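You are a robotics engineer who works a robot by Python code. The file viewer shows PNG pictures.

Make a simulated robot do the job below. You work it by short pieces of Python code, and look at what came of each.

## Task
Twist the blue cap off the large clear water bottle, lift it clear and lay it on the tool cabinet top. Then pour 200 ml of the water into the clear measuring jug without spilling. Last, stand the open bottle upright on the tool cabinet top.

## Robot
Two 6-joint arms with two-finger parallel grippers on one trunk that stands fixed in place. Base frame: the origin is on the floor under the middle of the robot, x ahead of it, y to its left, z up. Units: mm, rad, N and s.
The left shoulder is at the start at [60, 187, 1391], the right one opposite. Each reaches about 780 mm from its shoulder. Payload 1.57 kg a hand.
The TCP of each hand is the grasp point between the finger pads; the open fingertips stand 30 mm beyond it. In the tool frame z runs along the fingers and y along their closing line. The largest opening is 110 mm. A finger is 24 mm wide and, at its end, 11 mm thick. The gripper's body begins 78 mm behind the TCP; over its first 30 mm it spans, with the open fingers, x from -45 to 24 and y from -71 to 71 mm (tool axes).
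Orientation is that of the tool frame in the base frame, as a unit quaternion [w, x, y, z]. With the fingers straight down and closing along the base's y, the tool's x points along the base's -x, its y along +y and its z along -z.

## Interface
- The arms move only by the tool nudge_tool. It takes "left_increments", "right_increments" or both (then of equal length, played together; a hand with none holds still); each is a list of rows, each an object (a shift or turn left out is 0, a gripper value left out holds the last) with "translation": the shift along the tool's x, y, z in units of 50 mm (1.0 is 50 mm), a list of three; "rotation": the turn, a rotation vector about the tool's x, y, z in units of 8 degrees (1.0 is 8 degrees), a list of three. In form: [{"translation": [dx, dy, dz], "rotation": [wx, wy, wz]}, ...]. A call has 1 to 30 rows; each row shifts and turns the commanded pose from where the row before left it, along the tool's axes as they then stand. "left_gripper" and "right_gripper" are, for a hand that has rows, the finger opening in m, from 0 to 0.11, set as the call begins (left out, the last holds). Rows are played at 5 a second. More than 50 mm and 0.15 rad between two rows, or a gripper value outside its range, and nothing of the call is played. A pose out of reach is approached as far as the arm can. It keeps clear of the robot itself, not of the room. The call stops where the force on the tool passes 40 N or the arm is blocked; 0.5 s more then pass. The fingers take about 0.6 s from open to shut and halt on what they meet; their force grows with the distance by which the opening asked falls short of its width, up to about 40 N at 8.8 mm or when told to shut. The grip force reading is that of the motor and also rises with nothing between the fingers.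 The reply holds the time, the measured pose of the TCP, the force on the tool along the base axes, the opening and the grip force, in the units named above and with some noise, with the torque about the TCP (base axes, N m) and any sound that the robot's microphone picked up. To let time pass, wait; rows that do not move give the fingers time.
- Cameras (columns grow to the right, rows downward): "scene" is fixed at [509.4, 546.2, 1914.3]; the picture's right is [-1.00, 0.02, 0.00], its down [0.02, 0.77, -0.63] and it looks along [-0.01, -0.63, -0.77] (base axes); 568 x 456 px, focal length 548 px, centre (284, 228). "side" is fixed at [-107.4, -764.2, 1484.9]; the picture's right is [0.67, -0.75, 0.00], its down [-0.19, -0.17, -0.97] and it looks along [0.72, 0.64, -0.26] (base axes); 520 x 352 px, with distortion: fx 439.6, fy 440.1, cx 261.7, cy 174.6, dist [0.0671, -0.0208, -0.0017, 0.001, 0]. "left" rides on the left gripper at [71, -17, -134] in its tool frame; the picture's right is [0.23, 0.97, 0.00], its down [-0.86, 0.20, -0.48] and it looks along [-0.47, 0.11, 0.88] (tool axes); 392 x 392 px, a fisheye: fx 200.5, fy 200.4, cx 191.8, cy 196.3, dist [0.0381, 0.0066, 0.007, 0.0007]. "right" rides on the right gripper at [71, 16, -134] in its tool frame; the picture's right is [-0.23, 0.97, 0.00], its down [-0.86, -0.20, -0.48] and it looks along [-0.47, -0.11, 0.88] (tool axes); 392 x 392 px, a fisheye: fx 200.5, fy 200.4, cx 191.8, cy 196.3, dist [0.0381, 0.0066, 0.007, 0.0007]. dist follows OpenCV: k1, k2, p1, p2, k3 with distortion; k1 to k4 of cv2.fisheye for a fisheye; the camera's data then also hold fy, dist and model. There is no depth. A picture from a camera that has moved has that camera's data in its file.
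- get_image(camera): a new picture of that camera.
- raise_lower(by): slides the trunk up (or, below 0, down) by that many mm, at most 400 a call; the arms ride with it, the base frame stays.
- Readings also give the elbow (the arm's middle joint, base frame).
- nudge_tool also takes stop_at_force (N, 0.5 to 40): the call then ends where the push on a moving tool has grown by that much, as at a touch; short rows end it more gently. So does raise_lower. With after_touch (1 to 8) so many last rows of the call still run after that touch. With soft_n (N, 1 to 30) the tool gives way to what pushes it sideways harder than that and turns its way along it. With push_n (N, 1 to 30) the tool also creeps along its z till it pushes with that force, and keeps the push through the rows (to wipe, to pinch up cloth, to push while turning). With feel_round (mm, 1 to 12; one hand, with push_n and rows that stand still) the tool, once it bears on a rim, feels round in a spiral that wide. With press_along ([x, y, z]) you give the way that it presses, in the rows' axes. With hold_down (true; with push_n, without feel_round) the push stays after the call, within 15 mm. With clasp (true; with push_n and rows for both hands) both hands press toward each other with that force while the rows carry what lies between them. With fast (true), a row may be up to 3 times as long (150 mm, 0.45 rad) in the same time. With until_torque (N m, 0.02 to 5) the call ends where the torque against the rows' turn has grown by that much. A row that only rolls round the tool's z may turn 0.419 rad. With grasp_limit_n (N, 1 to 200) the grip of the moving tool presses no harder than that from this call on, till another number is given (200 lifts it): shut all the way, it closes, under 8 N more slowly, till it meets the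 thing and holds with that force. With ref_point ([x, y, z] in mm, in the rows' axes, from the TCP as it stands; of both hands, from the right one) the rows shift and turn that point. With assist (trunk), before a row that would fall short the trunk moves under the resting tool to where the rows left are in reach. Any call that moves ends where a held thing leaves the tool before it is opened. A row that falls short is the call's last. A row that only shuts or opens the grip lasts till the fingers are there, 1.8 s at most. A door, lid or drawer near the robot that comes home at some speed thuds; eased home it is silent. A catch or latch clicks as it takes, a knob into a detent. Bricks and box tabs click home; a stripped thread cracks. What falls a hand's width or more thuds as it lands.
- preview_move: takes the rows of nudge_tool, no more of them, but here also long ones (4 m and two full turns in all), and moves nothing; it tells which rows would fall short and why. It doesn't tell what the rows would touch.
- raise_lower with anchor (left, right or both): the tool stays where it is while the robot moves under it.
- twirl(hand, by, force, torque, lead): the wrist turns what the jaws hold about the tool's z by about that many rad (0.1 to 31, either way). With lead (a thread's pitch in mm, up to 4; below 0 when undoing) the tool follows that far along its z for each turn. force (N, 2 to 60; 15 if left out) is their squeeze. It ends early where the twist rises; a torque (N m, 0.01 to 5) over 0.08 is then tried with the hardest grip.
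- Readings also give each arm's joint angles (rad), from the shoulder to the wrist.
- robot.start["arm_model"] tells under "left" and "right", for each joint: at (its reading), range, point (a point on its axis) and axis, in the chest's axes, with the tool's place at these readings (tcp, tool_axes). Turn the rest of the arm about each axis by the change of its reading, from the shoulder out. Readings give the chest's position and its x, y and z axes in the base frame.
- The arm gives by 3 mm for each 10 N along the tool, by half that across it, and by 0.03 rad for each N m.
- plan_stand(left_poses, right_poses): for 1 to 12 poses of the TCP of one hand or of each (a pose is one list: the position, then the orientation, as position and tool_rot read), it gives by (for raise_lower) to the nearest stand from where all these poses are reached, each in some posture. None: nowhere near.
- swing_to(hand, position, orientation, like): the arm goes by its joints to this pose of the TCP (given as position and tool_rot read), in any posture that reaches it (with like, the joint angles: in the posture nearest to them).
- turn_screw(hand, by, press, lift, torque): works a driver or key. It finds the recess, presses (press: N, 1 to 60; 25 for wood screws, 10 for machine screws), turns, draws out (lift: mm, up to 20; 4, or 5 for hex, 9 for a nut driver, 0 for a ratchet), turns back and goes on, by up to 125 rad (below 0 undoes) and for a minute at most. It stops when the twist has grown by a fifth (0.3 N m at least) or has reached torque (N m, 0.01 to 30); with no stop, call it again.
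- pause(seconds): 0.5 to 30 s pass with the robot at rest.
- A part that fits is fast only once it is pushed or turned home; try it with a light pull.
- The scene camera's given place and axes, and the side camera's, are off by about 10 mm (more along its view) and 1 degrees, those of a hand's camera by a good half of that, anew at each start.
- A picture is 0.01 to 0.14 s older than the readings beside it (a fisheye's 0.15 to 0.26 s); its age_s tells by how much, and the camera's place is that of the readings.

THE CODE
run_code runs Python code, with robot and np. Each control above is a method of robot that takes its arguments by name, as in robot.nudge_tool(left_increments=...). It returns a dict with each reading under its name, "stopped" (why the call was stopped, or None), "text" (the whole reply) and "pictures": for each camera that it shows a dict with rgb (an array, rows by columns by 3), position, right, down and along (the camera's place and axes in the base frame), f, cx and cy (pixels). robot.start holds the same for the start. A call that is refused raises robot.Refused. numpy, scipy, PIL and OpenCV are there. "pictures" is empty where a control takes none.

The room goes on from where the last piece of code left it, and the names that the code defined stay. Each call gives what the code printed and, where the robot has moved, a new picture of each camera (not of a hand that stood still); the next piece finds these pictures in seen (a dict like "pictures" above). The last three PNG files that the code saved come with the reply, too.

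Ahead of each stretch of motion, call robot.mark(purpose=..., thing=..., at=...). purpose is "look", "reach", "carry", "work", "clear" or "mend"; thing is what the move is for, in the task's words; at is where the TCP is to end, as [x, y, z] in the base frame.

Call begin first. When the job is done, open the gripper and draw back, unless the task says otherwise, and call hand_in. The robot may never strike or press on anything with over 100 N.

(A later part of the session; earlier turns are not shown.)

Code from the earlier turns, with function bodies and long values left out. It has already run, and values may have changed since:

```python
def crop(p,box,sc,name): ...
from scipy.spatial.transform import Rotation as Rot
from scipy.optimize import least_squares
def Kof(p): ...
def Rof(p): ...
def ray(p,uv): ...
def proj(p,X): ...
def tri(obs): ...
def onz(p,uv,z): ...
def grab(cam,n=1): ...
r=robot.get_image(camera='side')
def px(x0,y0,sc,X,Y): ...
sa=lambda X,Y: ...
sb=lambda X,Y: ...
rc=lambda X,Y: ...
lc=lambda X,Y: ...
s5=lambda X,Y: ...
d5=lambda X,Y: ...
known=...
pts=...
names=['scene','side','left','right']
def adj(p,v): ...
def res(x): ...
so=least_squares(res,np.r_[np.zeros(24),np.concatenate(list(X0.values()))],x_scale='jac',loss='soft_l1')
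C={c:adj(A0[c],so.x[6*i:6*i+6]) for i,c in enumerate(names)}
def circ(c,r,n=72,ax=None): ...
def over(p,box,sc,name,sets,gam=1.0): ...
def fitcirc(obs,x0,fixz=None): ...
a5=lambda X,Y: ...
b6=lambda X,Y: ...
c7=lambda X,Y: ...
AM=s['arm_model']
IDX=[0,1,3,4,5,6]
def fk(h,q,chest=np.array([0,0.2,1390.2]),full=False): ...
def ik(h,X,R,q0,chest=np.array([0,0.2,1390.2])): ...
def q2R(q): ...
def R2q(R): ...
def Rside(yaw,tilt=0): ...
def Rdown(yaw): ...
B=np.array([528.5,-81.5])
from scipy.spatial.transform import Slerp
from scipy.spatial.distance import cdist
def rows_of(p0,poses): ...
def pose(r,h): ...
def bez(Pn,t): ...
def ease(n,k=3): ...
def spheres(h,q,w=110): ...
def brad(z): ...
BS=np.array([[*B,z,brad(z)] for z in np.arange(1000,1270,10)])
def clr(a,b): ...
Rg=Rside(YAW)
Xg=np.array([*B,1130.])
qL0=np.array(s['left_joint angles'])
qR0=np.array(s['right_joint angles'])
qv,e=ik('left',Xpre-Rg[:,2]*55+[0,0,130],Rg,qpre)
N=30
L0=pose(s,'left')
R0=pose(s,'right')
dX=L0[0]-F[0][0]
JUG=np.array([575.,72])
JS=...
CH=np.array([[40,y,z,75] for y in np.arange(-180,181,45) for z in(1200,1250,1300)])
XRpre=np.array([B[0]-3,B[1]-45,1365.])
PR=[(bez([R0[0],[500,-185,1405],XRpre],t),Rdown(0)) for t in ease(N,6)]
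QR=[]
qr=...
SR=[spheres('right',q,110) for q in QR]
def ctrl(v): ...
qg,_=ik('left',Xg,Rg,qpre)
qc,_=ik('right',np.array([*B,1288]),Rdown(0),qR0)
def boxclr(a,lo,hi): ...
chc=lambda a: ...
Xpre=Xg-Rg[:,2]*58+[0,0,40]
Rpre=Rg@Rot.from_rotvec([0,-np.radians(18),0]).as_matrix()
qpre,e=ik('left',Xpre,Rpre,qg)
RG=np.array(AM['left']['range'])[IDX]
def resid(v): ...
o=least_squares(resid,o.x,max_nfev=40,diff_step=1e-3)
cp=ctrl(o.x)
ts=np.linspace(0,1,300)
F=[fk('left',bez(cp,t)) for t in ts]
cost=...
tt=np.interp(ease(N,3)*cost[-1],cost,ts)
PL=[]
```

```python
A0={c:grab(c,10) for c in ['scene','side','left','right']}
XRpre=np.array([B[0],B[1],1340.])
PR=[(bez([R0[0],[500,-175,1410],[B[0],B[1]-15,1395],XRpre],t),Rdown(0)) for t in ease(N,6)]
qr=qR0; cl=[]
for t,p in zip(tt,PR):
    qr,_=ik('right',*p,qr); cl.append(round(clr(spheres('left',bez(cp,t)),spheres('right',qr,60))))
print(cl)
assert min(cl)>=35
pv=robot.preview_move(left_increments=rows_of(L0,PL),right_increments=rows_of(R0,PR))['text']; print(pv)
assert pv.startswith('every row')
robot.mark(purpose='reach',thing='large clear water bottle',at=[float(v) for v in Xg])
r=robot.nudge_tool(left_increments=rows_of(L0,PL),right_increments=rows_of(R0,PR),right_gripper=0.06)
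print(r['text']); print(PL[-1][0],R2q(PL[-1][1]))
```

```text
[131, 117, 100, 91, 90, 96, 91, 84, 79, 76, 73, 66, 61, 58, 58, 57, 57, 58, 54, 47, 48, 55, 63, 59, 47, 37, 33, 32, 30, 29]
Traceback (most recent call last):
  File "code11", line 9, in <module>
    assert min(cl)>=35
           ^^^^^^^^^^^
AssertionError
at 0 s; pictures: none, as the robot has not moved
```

```python
XRpre=np.array([B[0],B[1],1358.])
PR=[(bez([R0[0],[500,-175,1410],[B[0],B[1]-15,1400],XRpre],t),Rdown(0)) for t in ease(N,6)]
qr=qR0; cl=[]
for t,p in zip(tt,PR):
    qr,_=ik('right',*p,qr); cl.append(round(clr(spheres('left',bez(cp,t)),spheres('right',qr,60))))
print(cl)
assert min(cl)>=35
pv=robot.preview_move(left_increments=rows_of(L0,PL),right_increments=rows_of(R0,PR))['text']; print(pv)
assert pv.startswith('every row')
robot.mark(purpose='reach',thing='large clear water bottle',at=[float(v) for v in Xg])
r=robot.nudge_tool(left_increments=rows_of(L0,PL),right_increments=rows_of(R0,PR),right_gripper=0.06)
print(r['text']); print(PL[-1][0],R2q(PL[-1][1]))
```

```text
[131, 117, 100, 91, 90, 96, 91, 84, 79, 76, 73, 66, 61, 58, 57, 57, 56, 57, 57, 52, 54, 62, 62, 59, 47, 37, 32, 31, 29, 29]
Traceback (most recent call last):
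  File "code12", line 8, in <module>
    assert min(cl)>=35
           ^^^^^^^^^^^
AssertionError
at 0 s; pictures: none, as the robot has not moved
```

```python
a=spheres('left',qpre); b=spheres('right',qr,60)
D=cdist(a[:,:3],b[:,:3])-a[:,3:]-b[:,3][None]
for k in np.argsort(D.ravel())[:5]:
    i,j=np.unravel_index(k,D.shape); print(i,j,a[i].round(0),b[j].round(0),D[i,j].round(0))
print(D[24:,24:].min())
crop(A0['side'],(0,0,130,320),3,'a.png')
```

```text
5 4 [ 237.  -11. 1498.   55.] [ 239. -147. 1528.   55.] 29.0
6 4 [ 237.  -11. 1498.   55.] [ 239. -147. 1528.   55.] 29.0
7 4 [ 240.  -15. 1482.   55.] [ 239. -147. 1528.   55.] 29.0
8 4 [ 244.  -19. 1465.   55.] [ 239. -147. 1528.   55.] 32.0
9 4 [ 247.  -23. 1449.   55.] [ 239. -147. 1528.   55.] 37.0
129.77617093772687
at 0 s; pictures: a.png
```

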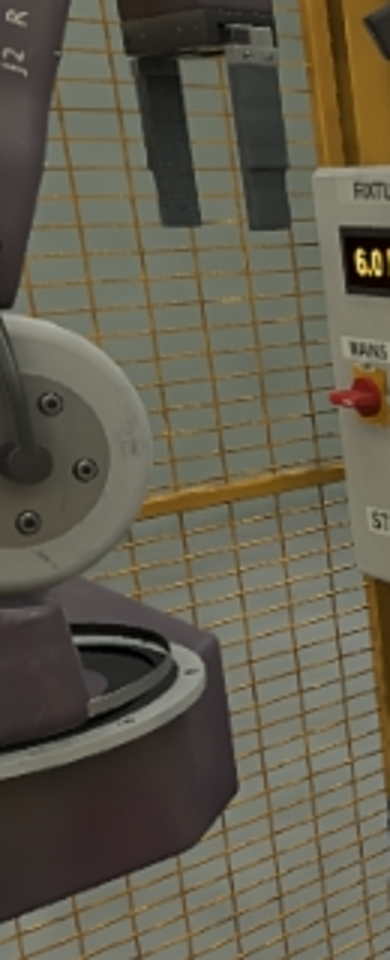

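```python
XRpre=np.array([B[0]-8,B[1]-40,1365.])
PR=[(bez([R0[0],[470,-165,1400],XRpre],t),Rdown(0)) for t in ease(N,6)]
qr=qR0; cl=[]
for t,p in zip(tt,PR):
    qr,_=ik('right',*p,qr); cl.append(round(clr(spheres('left',bez(cp,t)),spheres('right',qr,60))))
print(cl)
assert min(cl)>=35
pv=robot.preview_move(left_increments=rows_of(L0,PL),right_increments=rows_of(R0,PR))['text']; print(pv)
assert pv.startswith('every row')
robot.mark(purpose='reach',thing='large clear water bottle',at=[float(v) for v in Xg])
r=robot.nudge_tool(left_increments=rows_of(L0,PL),right_increments=rows_of(R0,PR),right_gripper=0.06)
print(r['text']); print(PL[-1][0],R2q(PL[-1][1]))
```

```text
[130, 115, 97, 86, 81, 83, 88, 87, 89, 89, 90, 91, 87, 84, 81, 80, 81, 81, 69, 59, 54, 54, 61, 73, 64, 58, 55, 52, 50, 49]
every row is in reach
time: 7.2
left_position: [469.5, -69.3, 1171.1]
left_tool_rot: [0.063, 0.806, -0.084, 0.583]
left_force: [0.8, 0.0, -0.5]
left_ft_torque: [0.0, -0.02, 0.0]
left_grip_width: 110.0
left_finger_force: 0.1
left_joint angles: [-0.852, 1.065, 0.0, 2.168, -2.517, 1.328, 0.059]
left_elbow: [233.3, -12.0, 1499.5]
right_position: [520.1, -121.3, 1364.7]
right_tool_rot: [-0.001, 0.0, 1.0, 0.0]
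right_force: [-0.4, -0.8, -0.1]
right_ft_torque: [0.04, 0.0, 0.02]
right_grip_width: 60.2
right_finger_force: 0.1
right_joint angles: [-0.145, 0.709, 0.0, 0.902, 0.0, 1.531, 0.145]
right_elbow: [267.2, -157.5, 1589.3]
left joints allow a turn about the tool's z of: [2.967, -2.967]
right joints allow a turn about the tool's z of: [2.793, -3.142]
trunk travel left (down, up): [-919.0, 71.0]
chest position: [1.3, -0.3, 1391.4]
chest axes: [[1.0, 0.0, -0.0014], [0.0, 1.0, 0.0007], [0.0014, -0.0007, 1.0]]
[ 471.767  -69.441 1170.   ] [np.float64(0.06144028915352227), np.float64(0.8045851146309163), np.float64(-0.08456530317942884), np.float64(0.5845653031794293)]
at 7 s; pictures: scene, right, left, side
```

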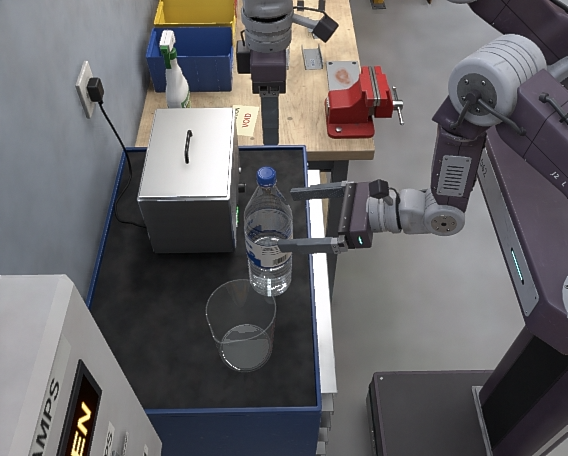

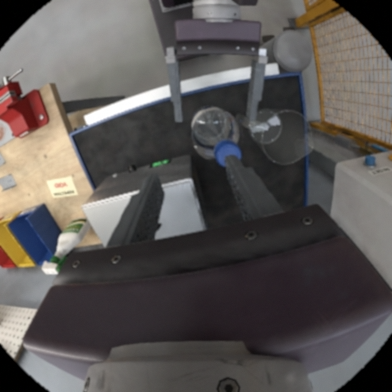

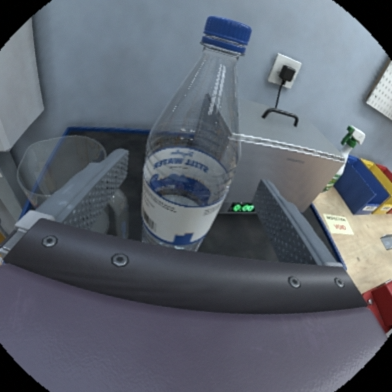

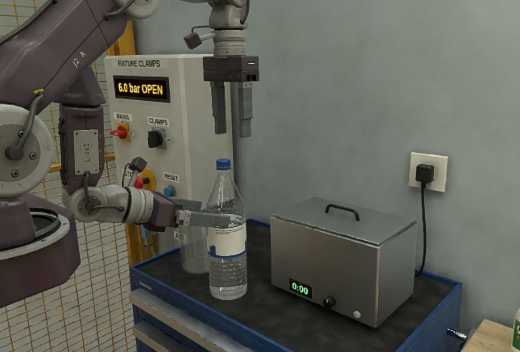

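```python
r1=r
A1={c:grab(c,6) for c in names}
# hand camera corrections kept in the camera's own axes
LOC={c:np.r_[Rof(A0[c])@so.x[6*i:6*i+3],Rof(A0[c])@so.x[6*i+3:6*i+6]] for i,c in enumerate(names)}
def cor(p,c,L=None):
    v=(L or LOC)[c]; return adj(p,np.r_[Rof(p).T@v[:3],Rof(p).T@v[3:]])
C1={c:cor(A1[c],c) for c in names}
def tips(r,h,w=None):
    X,R=pose(r,h); w=w or r[h+'_grip_width']
    return np.array([X+R@[x,sg*(w/2+d),30] for sg in(-1,1) for d in(0,11) for x in np.linspace(-12,12,7)])
sets=[circ((*B,z),rr) for z,rr in[(1134,44),(1274,15.5),(1256,15.5)]]+[circ((*JUG,1105),59),np.r_[tips(r,'left'),tips(r,'right')]]
over(C1['left'],(0,0,300,270),4,'a.png',sets)
over(C1['right'],(130,60,330,210),6,'b.png',sets)
over(C1['side'],(170,90,290,310),5,'c.png',sets)
```

```text
at 7 s; pictures: a.png, b.png, c.png
```

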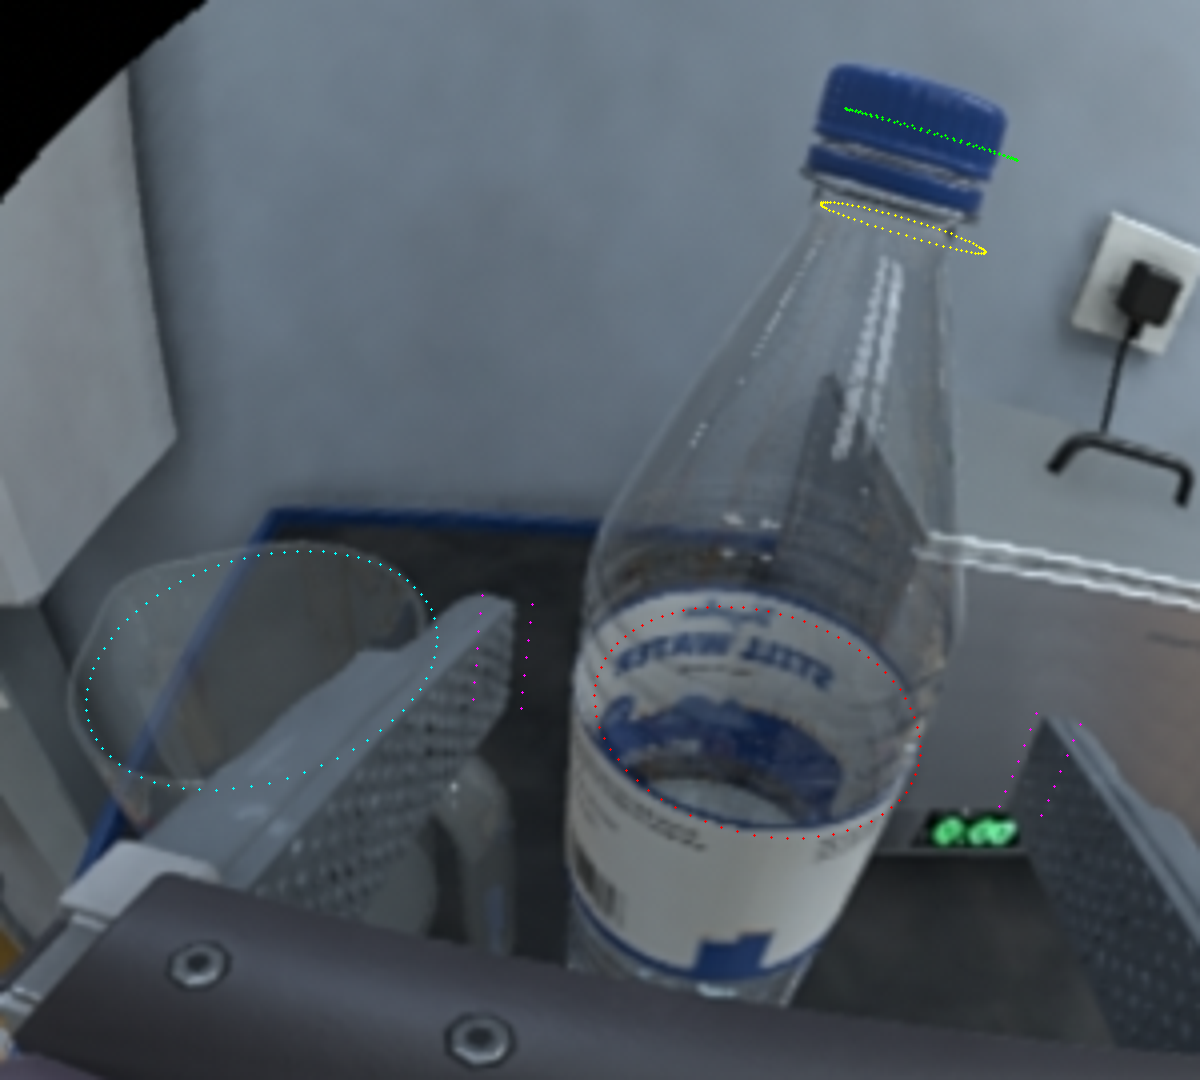

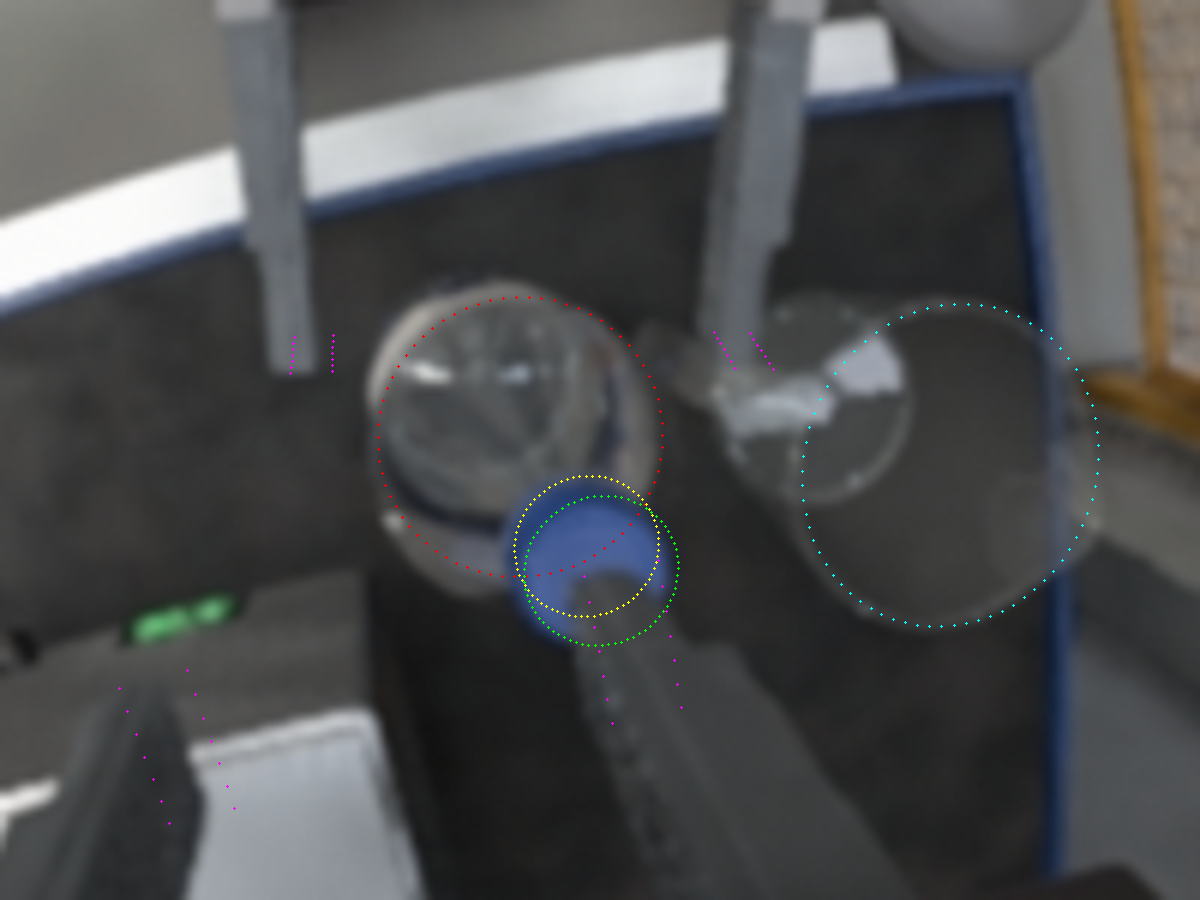

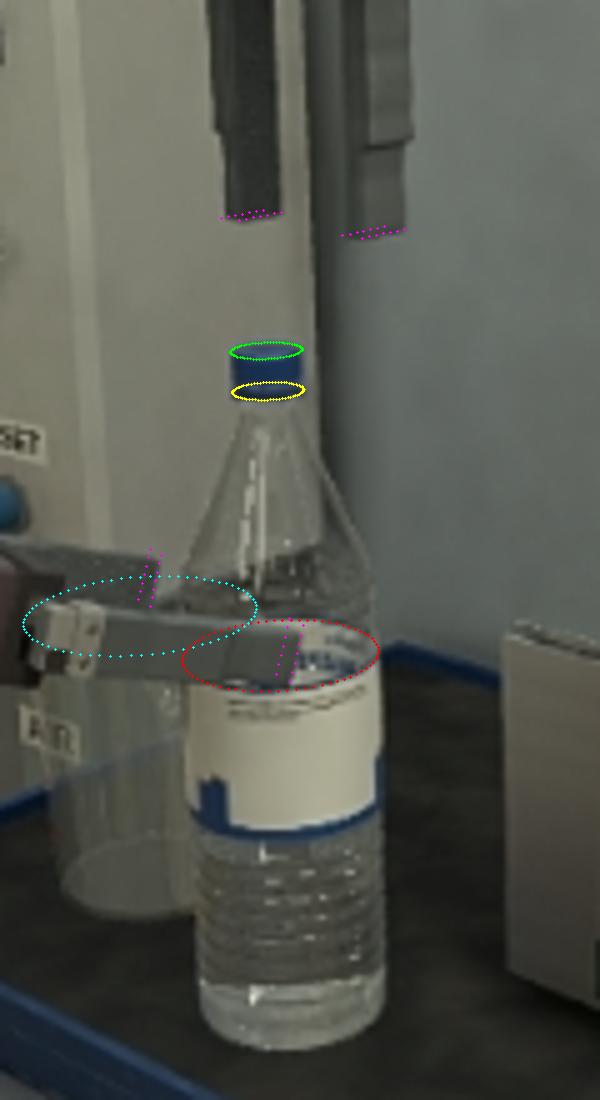

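```python
l1=lambda X,Y:px(0,0,4,X,Y); r1_=lambda X,Y:px(130,60,6,X,Y); d1=lambda X,Y:px(170,90,5,X,Y)
V={'scene':('scene',A0['scene']),'side':('side',A0['side']),'left':('left',A0['left']),'right':('right',A0['right']),'left1':('left',A1['left']),'right1':('right',A1['right'])}
pts2={k:dict(v) for k,v in pts.items()}
pts2['cabFL']['right1']=r1_(1022,82); pts2['drawerL']['right1']=r1_(883,17); pts2['clTFL']['right1']=r1_(368,712); pts2['clBFL']['right1']=r1_(360,570)
pts2['clTFL']['left1']=l1(918,556)
pts2['cap'].update(left1=l1(923,80),right1=r1_(588,570))
pts2['cabBL']={'left1':l1(272,511),'side':sb(448,268)}
pts2['sock1']={'left1':l1(1113,212),'side':sb(934,67)}
pts2['sock2']={'left1':l1(1073,322),'side':sb(927,168),'scene':sa(82,112)}
pts2['disp']={'left1':l1(973,830),'side':sb(601,476),'right':rc(505,545),'right1':r1_(182,619)}
XL,RL=pose(r1,'left'); XR,RR=pose(r1,'right')
known2=known+[('right1',XL+RL@[10,60.5,30],r1_(293,374)),('side',XR+RR@[0,35.5,30],d1(253,216)),('side',XR+RR@[0,-35.5,30],d1(376,234)),
 ('left1',XL+RL@[0,-55,30],l1(513,652)),('left1',XL+RL@[0,55,30],l1(1022,760))]
circs={'label':[('scene',[a5(445,294),a5(440,482),a5(561,390),a5(370,463),a5(520,463)]),('side',[b6(337,460),b6(455,501),b6(455,412),b6(578,452)]),('left1',[l1(720,587),l1(620,612),l1(577,690),l1(640,790),l1(780,836),l1(880,803),l1(915,730),l1(850,622)]),('right1',[r1_(490,283),r1_(400,332),r1_(650,430)])],
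'rim':[('scene',[a5(131,810),a5(160,725),a5(230,665),a5(310,648),a5(478,800),a5(455,870),a5(400,922)]),('left',[c7(277,500),c7(310,585),c7(400,634),c7(400,388),c7(480,405),c7(330,415)]),('side',[b6(153,420),b6(200,450),b6(300,457)]),('left1',[l1(300,541),l1(400,575),l1(70,700),l1(110,770),l1(180,787)]),('right1',[r1_(950,300),r1_(1060,360),r1_(930,630),r1_(820,570)])]}
XS=np.array([tri([(cor(V[c][1],V[c][0]),uv) for c,uv in o_.items()])[0] for o_ in pts2.values()]); K_=list(pts2)
def cams(x):
    L={c:x[6*i:6*i+6] for i,c in enumerate(names)}; return L,{k:cor(p,c,L) for k,(c,p) in V.items()}
def dcirc(p,uvs,c,rr):
    Q=onz(p,uvs,c[2]).reshape(-1,3); d=Q[:,:2]-c[:2]; n=np.linalg.norm(d,axis=1,keepdims=True); u=np.c_[d/n,np.zeros(len(d))]
    Pc=c+u*rr; a=proj(p,Pc); t=proj(p,Pc+np.cross([0,0,1],u))-a; t/=np.linalg.norm(t,axis=1,keepdims=True); e=np.array(uvs)-a
    return t[:,0]*e[:,1]-t[:,1]*e[:,0]
def res2(x):
    L,Cc=cams(x); r=[]; Pn=x[30:].reshape(-1,3)
    for i,c in enumerate(names):
        g=1 if i<2 else .55
        r+=list(L[c][:3]/(7*g))+list(L[c][3:]/(.011*g))
    for c,X,uv in known2: r+=list((proj(Cc[c],X)-uv)/(.7 if c!='left1' else 1.5))
    for j,o_ in enumerate(pts2.values()):
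        for c,uv in o_.items(): r+=list((proj(Cc[c],Pn[j])-uv)/.6)
    z=Pn[[0,1,2,K_.index('cabBL')],2]; r+=list(np.diff(z)/.5)
    cap=Pn[K_.index('cap')]
    for c,uvs in circs['label']: r+=list(dcirc(Cc[c],uvs,np.r_[cap[:2],x[24]],x[25])/.7)
    for c,uvs in circs['rim']: r+=list(dcirc(Cc[c],uvs,x[26:29],x[29])/.7)
    return np.array(r)
so2=least_squares(res2,np.r_[np.concatenate([LOC[c] for c in names]),1134,44,575,72,1105,59,XS.ravel()],x_scale='jac',loss='soft_l1')
LOC,CC=cams(so2.x); print(so2.x[:24].reshape(4,6),so2.x[24:30],np.sqrt(np.mean(so2.fun**2)))
for k,p in zip(K_,so2.x[30:].reshape(-1,3)): print(k,p.round(1),[ (proj(CC[c],p)-uv).round(1).tolist() for c,uv in pts2[k].items()])
print([(c,(proj(CC[c],X)-uv).round(1).tolist()) for c,X,uv in known2])
CAP=so2.x[30:].reshape(-1,3)[K_.index('cap')]; B=CAP[:2].copy(); JUG=so2.x[26:28].copy()
def prof(p,uv,c=None):
    c=B if c is None else c
    d=ray(p,uv); o_=p['position']; t=((c-o_[:2])@d[:2])/(d[:2]@d[:2]); Q=o_+d*t; return np.array([Q[2],np.linalg.norm(Q[:2]-c)])
for uv in[(830,72),(816,128),(1005,118),(990,178),(812,146),(807,168),(982,192),(802,175),(978,218),(815,205),(950,240),(790,255),(720,355),(650,455),(610,515),(590,565),(581,620),(950,300),(960,450),(965,570),(958,630),(935,700)]:
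    print(uv,prof(CC['left1'],l1(*uv)).round(1))
```

```text
[[ 0.585  3.903  1.309 -0.007 -0.004 -0.001]
 [-0.048 -1.627  4.219  0.004 -0.004  0.021]
 [ 0.699  0.371 16.374 -0.009 -0.007  0.007]
 [ 2.534  3.888 -0.214 -0.006 -0.012  0.017]] [1136.023   44.57   576.041   72.123 1105.14    59.007] 0.7889036391790123
cabFL [445.  193.9 968.8] [[0.2, -0.1], [-0.2, -0.2], [-0.1, 0.3], [0.0, 0.5], [-0.0, -0.1]]
cabFR [ 444.6 -471.3  968.8] [[-0.2, 0.6], [-0.1, -0.0], [-0.8, -0.3]]
cabBR [ 892.1 -475.3  968.9] [[-0.0, 0.2], [0.1, 0.2]]
clTFL [ 604.9 -146.7 1137.6] [[-0.6, 0.4], [-0.4, -0.7], [-1.5, -0.0], [-1.0, -0.4], [-0.2, -0.1]]
clTFR [ 604.1 -411.3 1138.7] [[-0.3, 0.5], [0.0, 0.9], [-0.4, 0.0]]
clBFL [ 605.5 -147.2  972. ] [[-0.2, -0.7], [0.2, 0.3], [0.2, 0.0], [0.9, -0.5]]
clTBL [ 773.4 -150.4 1144.7] [[0.0, 0.0], [0.0, -0.0]]
clTBR [ 773.7 -408.6 1143.8] [[0.0, 0.0], [0.0, -0.0]]
btn [ 599.6 -373.9  987.6] [[0.1, 0.5], [0.6, -0.8], [-0.3, -0.7], [0.2, -0.2]]
knob [ 588.  -311.9  993. ] [[-0.6, -0.3], [-0.7, 0.3], [-0.1, 0.1], [-0.1, -0.0]]
cap [ 528.9  -79.9 1276.3] [[-0.2, -0.1], [-0.4, -0.2], [0.0, 0.1], [-0.1, 0.2]]
spout [ 612.4  135.1 1110. ] [[-0.1, -0.1], [0.2, -0.1]]
reset [ 681.   342.8 1085.7] [[-0.0, 0.0], [-0.0, 0.0]]
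stop [ 643.5  454.6 1107.1] [[0.2, -0.1], [0.1, -0.2]]
drawerL [406.9 149.2 926.7] [[0.3, -0.0], [-0.1, 0.2], [0.3, 0.3], [-0.1, 0.1]]
drawerR [ 406.6 -428.4  929.7] [[0.1, 0.0], [-0.1, 0.0], [0.1, 0.2]]
boxBFR [ 702.3  258.2 1029.5] [[0.2, -0.1], [0.1, -0.2]]
cabBL [891.2 196.5 968.8] [[0.2, -0.0], [-0.2, -0.2]]
sock1 [ 897.6 -337.8 1260.2] [[-0.0, 0.0], [-0.0, -0.0]]
sock2 [ 898.5 -339.8 1178.8] [[-0.4, -0.2], [1.0, -0.6], [0.6, 0.4]]
disp [ 603.1 -231.2  990.1] [[0.1, 0.3], [-0.1, -0.0], [-0.1, 0.4], [0.2, 0.1]]
[('scene', [0.4, 0.4]), ('scene', [-0.2, 0.6]), ('scene', [0.4, -0.2]), ('scene', [-0.0, -0.8]), ('side', [0.2, 0.2]), ('side', [0.3, 0.3]), ('side', [0.4, 0.1]), ('side', [0.8, -0.6]), ('right1', [0.0, -1.3]), ('side', [0.1, 0.4]), ('side', [-0.1, 0.1]), ('left1', [-1.2, -0.5]), ('left1', [0.3, -0.8])]
(830, 72) [1273.6   15.1]
(816, 128) [1263.6   15.1]
(1005, 118) [1274.2   14.7]
(990, 178) [1263.5   15.4]
(812, 146) [1260.4   15. ]
(807, 168) [1256.4   15. ]
(982, 192) [1260.7   14.9]
(802, 175) [1255.    15.5]
(978, 218) [1256.1   15.6]
(815, 205) [1250.3   12.1]
(950, 240) [1250.7   12.2]
(790, 255) [1240.3   14.3]
(720, 355) [1218.8   22.9]
(650, 455) [1196.3   33.1]
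(610, 515) [1182.2   39.7]
(590, 565) [1169.8   42.9]
(581, 620) [1154.9   43.9]
(950, 300) [1240.3   15.5]
(960, 450) [1213.5   26.6]
(965, 570) [1190.5   36.4]
(958, 630) [1177.1   40.1]
(935, 700) [1158.   42.]
at 7 s; pictures: none, as the robot has not moved
```

```python
def line(p0,p1,n,k=2,via=None):
    sl=Slerp([0,1],Rot.from_matrix([p0[1],p1[1]])); cp_=[p0[0]]+(via or [])+[p1[0]]
    return [(bez(cp_,t),sl(min(t,1)).as_matrix()) for t in ease(n,k)]
Xg=np.array([*B,1130.]); Xg=Xg+Rg[:,2]*1
pl=pose(r,'left'); pr=pose(r,'right')
PL=line(pl,(Xg,Rg),8,3); PR=line(pr,(np.array([*B,1322.]),Rdown(0)),8,3,via=[[B[0]-1,B[1]-8,1352]])
PL+=[PL[-1]]*2; PR+=[PR[-1]]*2
pv=robot.preview_move(left_increments=rows_of(pl,PL),right_increments=rows_of(pr,PR))['text']; print(pv)
assert pv.startswith('every row')
robot.mark(purpose='reach',thing='large clear water bottle',at=[float(v) for v in Xg])
r=robot.nudge_tool(left_increments=rows_of(pl,PL),right_increments=rows_of(pr,PR))
print(r['text']); print(Xg,R2q(Rg))
r2=r
```

```text
every row is in reach
time: 10.0
left_position: [530.9, -81.4, 1129.8]
left_tool_rot: [0.073, 0.704, -0.074, 0.703]
left_force: [-0.4, 0.1, -1.2]
left_mean force: [0.04, -0.09, -0.35]
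left_ft_torque: [-0.02, -0.03, -0.04]
left_grip_width: 110.0
left_finger_force: 0.0
left_joint angles: [-0.754, 1.48, 0.0, 1.676, -2.594, 1.583, 0.005]
left_elbow: [271.5, -9.5, 1382.2]
right_position: [529.5, -78.2, 1322.8]
right_tool_rot: [0.003, 0.0, 1.0, -0.001]
right_force: [0.3, -0.1, 0.1]
right_mean force: [0.07, -0.07, -0.08]
right_ft_torque: [0.0, 0.02, -0.02]
right_grip_width: 60.2
right_finger_force: 0.0
right_joint angles: [-0.23, 0.777, 0.0, 0.939, -0.003, 1.419, 0.23]
right_elbow: [278.2, -136.5, 1570.8]
left joints allow a turn about the tool's z of: [2.967, -2.967]
right joints allow a turn about the tool's z of: [2.793, -3.142]
trunk travel left (down, up): [-919.0, 71.0]
chest position: [1.6, -0.1, 1391.4]
chest axes: [[1.0, 0.0, -0.0017], [0.0, 1.0, 0.0006], [0.0017, -0.0006, 1.0]]
[ 529.856  -80.101 1130.   ] [np.float64(0.07391278520356671), np.float64(0.7032331762534042), np.float64(-0.07391278520356671), np.float64(0.7032331762534042)]
at 10 s; pictures: scene, right, left, side
```

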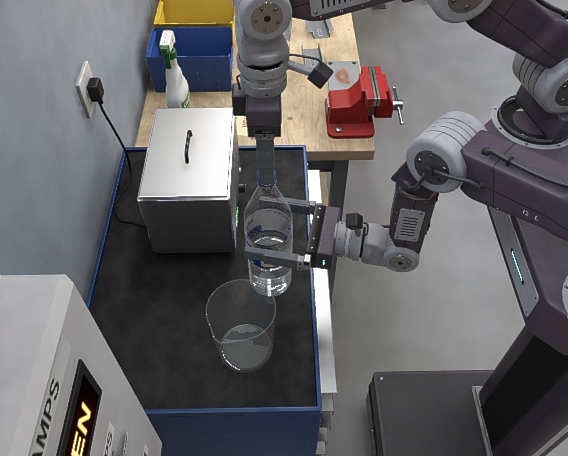

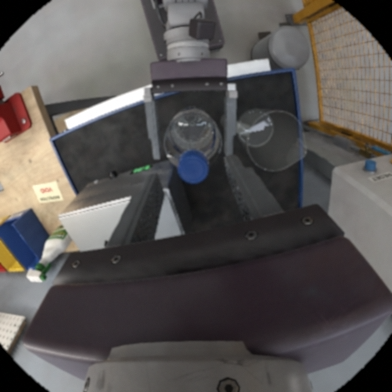

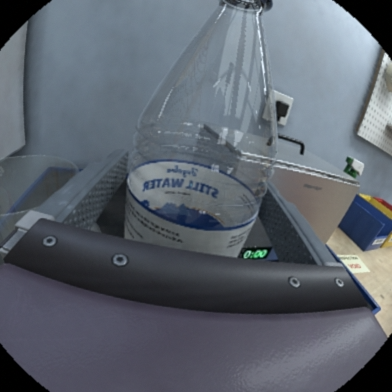

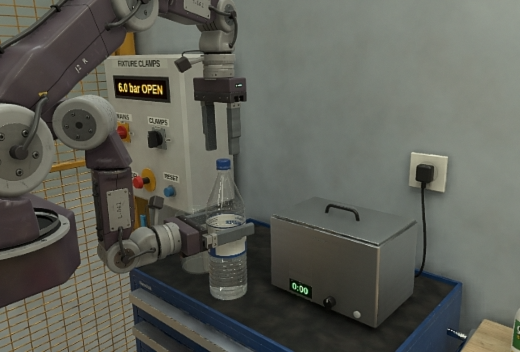

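```python
A2={c:grab(c,6) for c in names}; C2={c:cor(A2[c],c) for c in names}
sets=[circ((*B,z),rr) for z,rr in[(1136,44.5),(1276,15.3),(1263,15.3)]]+[circ((*JUG,1105),59),np.r_[tips(r,'left'),tips(r,'right')]]
over(C2['right'],(120,70,320,220),6,'b.png',sets)
over(C2['left'],(60,0,330,270),4,'a.png',sets)
over(C2['side'],(170,110,290,310),5,'c.png',sets)
```

```text
at 10 s; pictures: b.png, a.png, c.png
```

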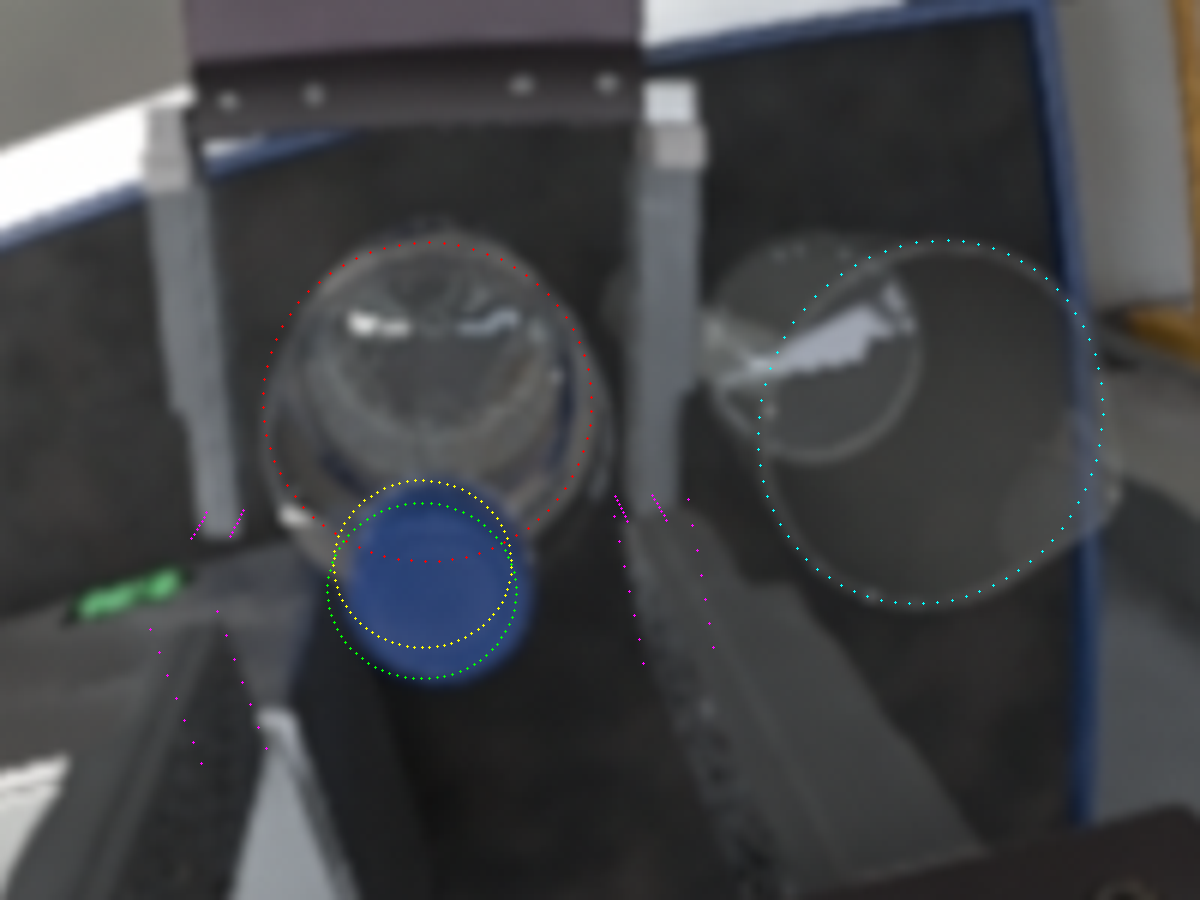

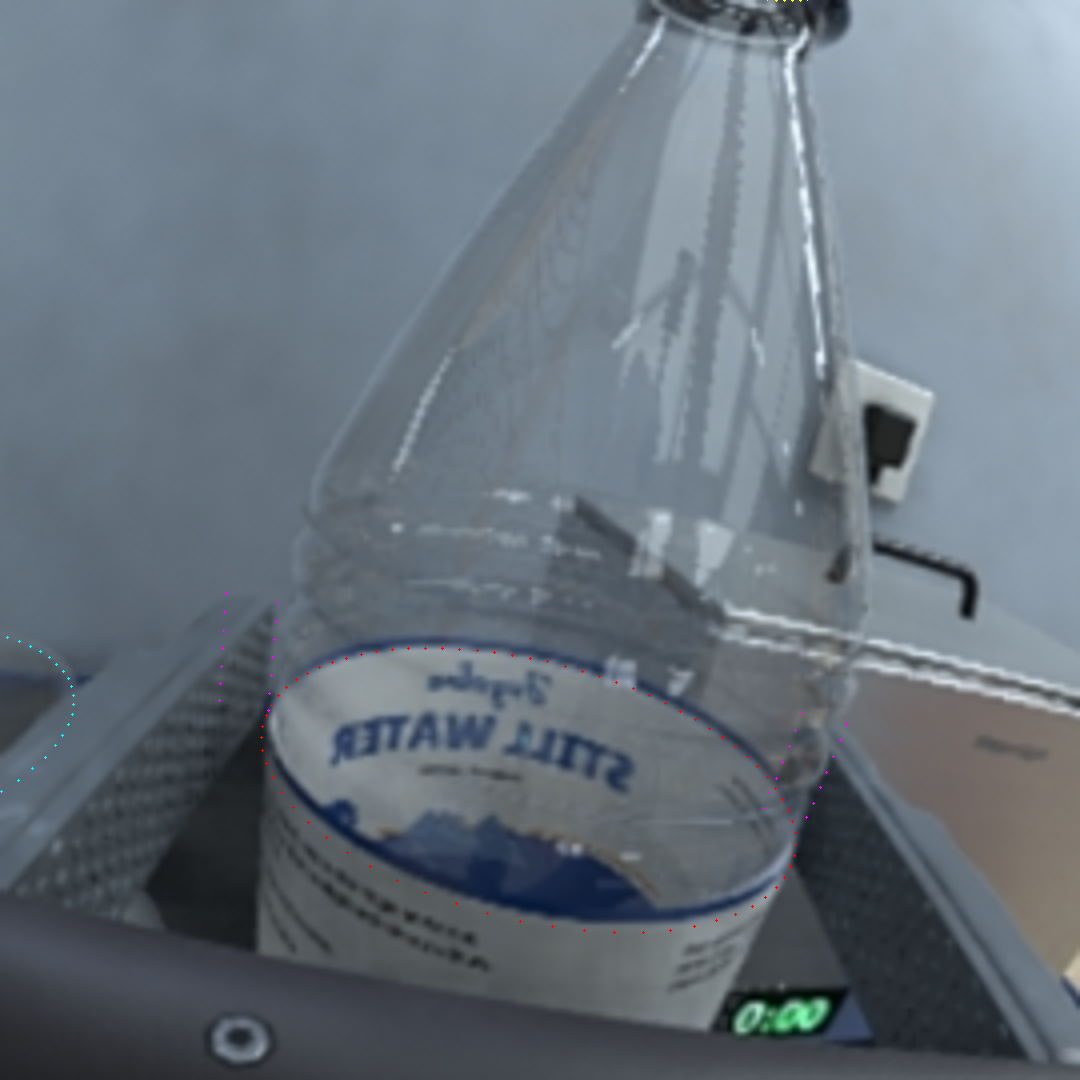

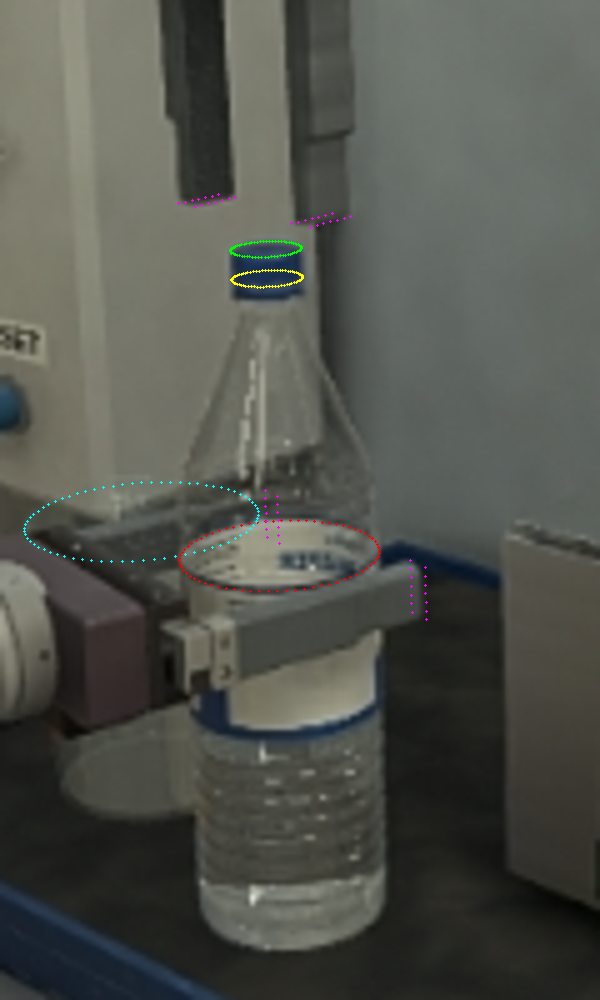

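```python
robot.mark(purpose='reach',thing='large clear water bottle',at=[530.,-80.,1130.])
r=robot.nudge_tool(left_increments=[{'translation':[0,-1.3/50,0]},{},{},{}],left_gripper=0.0,grasp_limit_n=30)
print(r['text']); r3=r
A3={c:grab(c,4) for c in names}; C3={c:cor(A3[c],c) for c in names}
def bluemask(p,box):
    a=p['mean'][box[1]:box[3],box[0]:box[2]]; return np.clip(((a[...,2]-a[...,0])/(a.sum(2)+1)-.06)/.15,0,1)
def cen(p,box):
    m=bluemask(p,box); yy,xx=np.mgrid[box[1]:box[3],box[0]:box[2]]; return np.array([(m*xx).sum(),(m*yy).sum()])/m.sum()
for Cx in(C2,C3):
    u=cen(Cx['right'],(172,147,214,189)); v=cen(Cx['side'],(212,155,235,174)); print(u,v,onz(Cx['right'],u,1271),tri([(Cx['right'],u),(Cx['side'],v)]))
```

```text
time: 11.2
left_position: [529.9, -80.0, 1129.6]
left_tool_rot: [0.072, 0.703, -0.076, 0.704]
left_force: [-1.3, -0.9, 0.6]
left_mean force: [-0.21, -0.23, 0.05]
left_ft_torque: [-0.08, -0.07, 0.01]
left_grip_width: 85.4
left_finger_force: 28.8
left_joint angles: [-0.752, 1.484, 0.0, 1.676, -2.597, 1.588, 0.005]
left_elbow: [270.4, -9.9, 1384.6]
right_position: [527.7, -80.0, 1322.7]
right_tool_rot: [0.003, 0.0, 1.0, -0.001]
right_force: [-0.5, -0.4, -0.4]
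right_mean force: [-0.04, 0.08, 0.24]
right_ft_torque: [-0.02, 0.02, 0.02]
right_grip_width: 60.2
right_finger_force: 0.0
right_joint angles: [-0.23, 0.777, 0.0, 0.941, -0.003, 1.419, 0.23]
right_elbow: [278.2, -136.5, 1570.8]
left joints allow a turn about the tool's z of: [2.967, -2.967]
trunk travel left (down, up): [-919.0, 71.0]
chest position: [1.3, -0.2, 1391.4]
chest axes: [[1.0, 0.0, -0.0014], [0.0, 1.0, 0.0006], [0.0014, -0.0006, 1.0]]
[192.263 167.651] [222.997 164.098] [ 530.635  -77.806 1271.   ] (array([ 532.283,  -77.875, 1264.57 ]), [array([ 0.3, -0.8]), array([ 0.3, -0.1])])
[192.384 168.242] [223.06  164.016] [ 529.37   -77.539 1271.   ] (array([ 531.557,  -77.993, 1264.664]), [array([ 0.1, -0.2]), array([ 0.1, -0. ])])
at 11 s; pictures: scene, left, side
```

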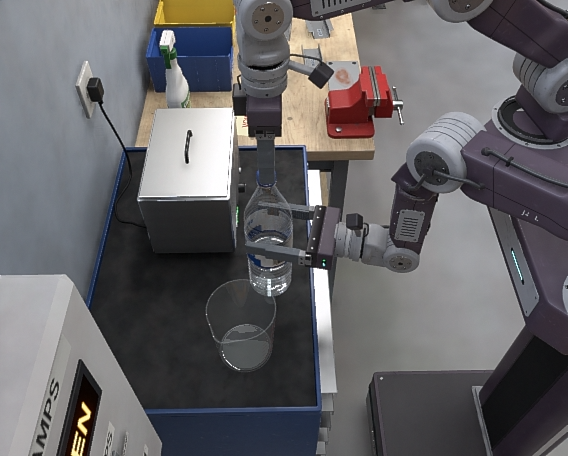

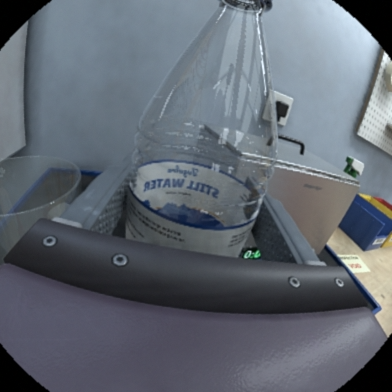

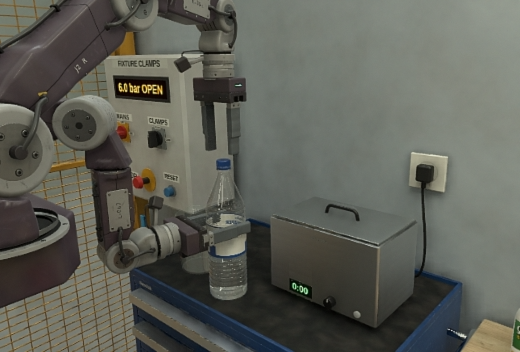

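```python
robot.mark(purpose='reach',thing='blue cap',at=[529.4,-78.7,1293.5])
pr=(np.array([528.6,-79.1,1322.7]),Rdown(0))
PR=line(pr,(np.array([529.4,-78.7,1293.5]),Rdown(0)),4,2)
r=robot.nudge_tool(right_increments=rows_of(pr,PR),right_gripper=0.042)
print(r['text'])
A4={c:grab(c,4) for c in names}; C4={c:cor(A4[c],c) for c in names}
X,R=pose(r,'right')
sets=[circ(X+R@[0,0,18],15.3),tips(r,'right')]
over(C4['right'],(130,130,270,250),7,'b.png',sets)
over(C4['side'],(195,130,255,190),12,'c.png',sets)
```

```text
time: 12.5
left_position: [529.8, -80.0, 1129.6]
left_tool_rot: [0.071, 0.703, -0.076, 0.704]
left_force: [-0.8, -1.3, 0.4]
left_ft_torque: [-0.03, 0.01, -0.01]
left_grip_width: 85.4
left_finger_force: 29.5
left_joint angles: [-0.752, 1.484, 0.0, 1.677, -2.597, 1.59, 0.005]
left_elbow: [270.4, -9.9, 1384.6]
right_position: [529.0, -78.4, 1294.2]
right_tool_rot: [0.002, 0.0, 1.0, -0.001]
right_force: [-0.1, -0.9, -0.1]
right_ft_torque: [0.01, -0.04, -0.02]
right_grip_width: 42.2
right_finger_force: 0.1
right_joint angles: [-0.23, 0.792, 0.0, 1.026, -0.002, 1.318, 0.232]
right_elbow: [280.1, -135.1, 1567.1]
right joints allow a turn about the tool's z of: [2.793, -3.142]
trunk travel left (down, up): [-919.0, 71.0]
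chest position: [1.6, -0.3, 1391.4]
chest axes: [[1.0, 0.0, -0.0016], [0.0, 1.0, 0.0007], [0.0016, -0.0007, 1.0]]
at 13 s; pictures: scene, right, side, b.png, c.png
```

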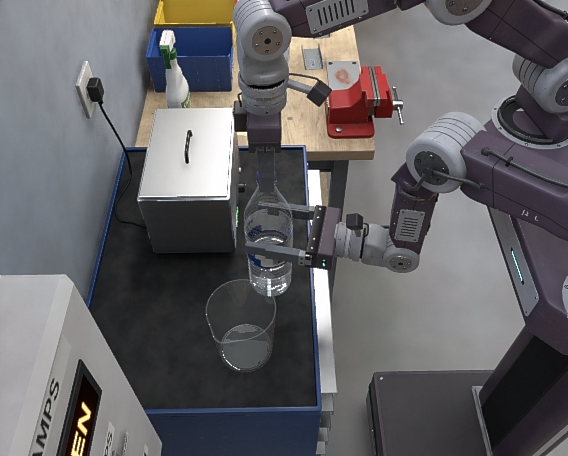

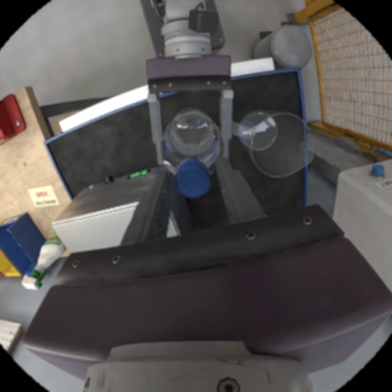

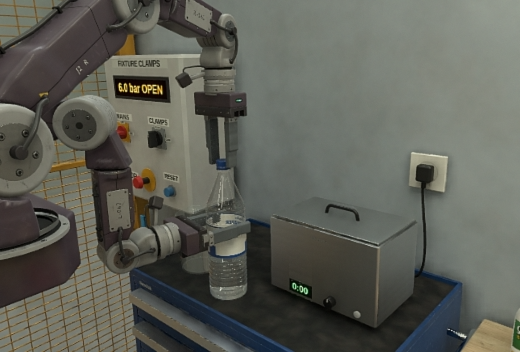

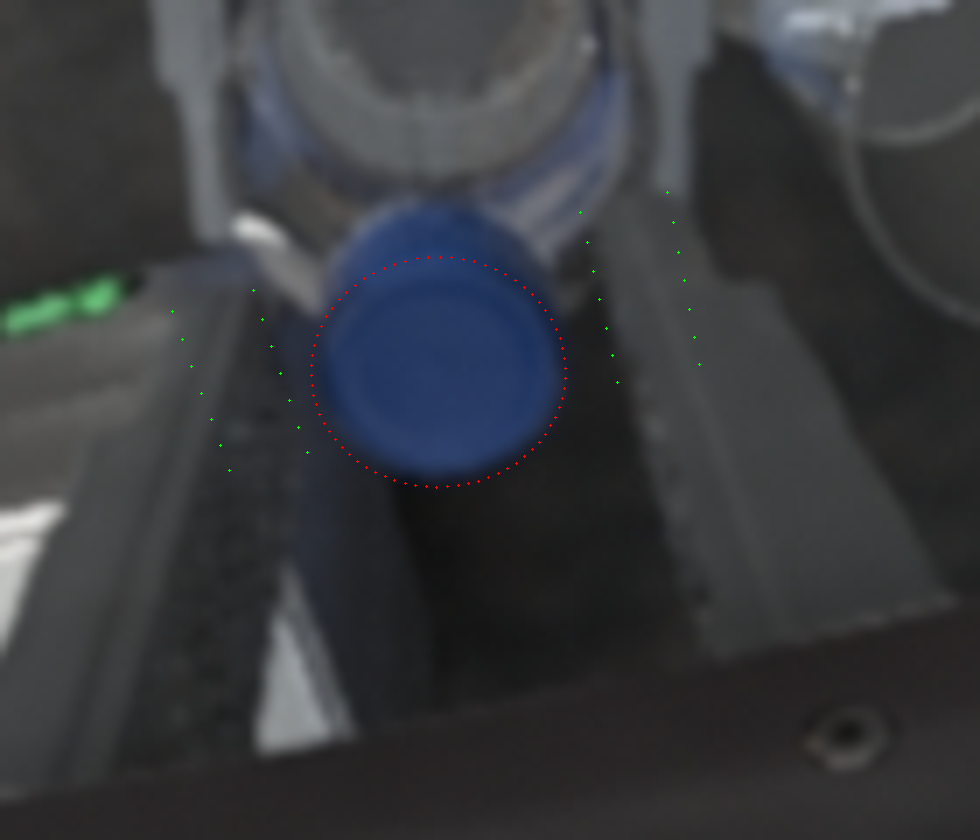

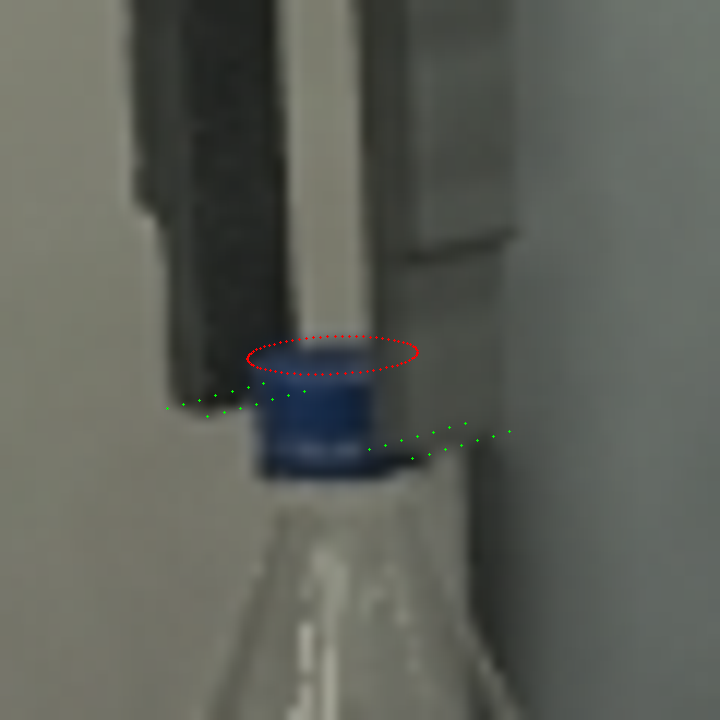

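```python
robot.mark(purpose='work',thing='blue cap',at=[529.2,-78.6,1300.])
r=robot.twirl(hand='right',by=-14,force=35,torque=1.5,lead=-3)
print(r['text'])
```

```text
time: 25.9
left_position: [530.1, -79.8, 1129.5]
left_tool_rot: [0.072, 0.703, -0.075, 0.704]
left_force: [0.5, -0.3, -0.3]
left_ft_torque: [-0.03, -0.01, -0.01]
left_grip_width: 85.4
left_finger_force: 29.1
left_joint angles: [-0.752, 1.484, 0.0, 1.677, -2.597, 1.59, 0.005]
left_elbow: [270.4, -9.9, 1384.6]
right_position: [531.6, -79.7, 1300.7]
right_tool_rot: [0.002, 0.984, -0.176, -0.002]
right_force: [-0.3, -0.3, 0.5]
right_ft_torque: [0.0, 0.0, 0.03]
right_grip_width: 30.4
right_finger_force: 31.3
right_joint angles: [-0.229, 0.806, 0.0, 0.97, -0.002, 1.368, -2.56]
right_elbow: [283.1, -133.3, 1564.3]
trunk travel left (down, up): [-919.0, 71.0]
chest position: [2.6, -0.9, 1391.2]
chest axes: [[1.0, 0.0, -0.0018], [0.0, 1.0, 0.0007], [0.0018, -0.0007, 1.0]]
fingers rolled: -5.934
strokes: 3
stopped: it has come off its thread and is still held
at 26 s; pictures: scene, right, left, side
```

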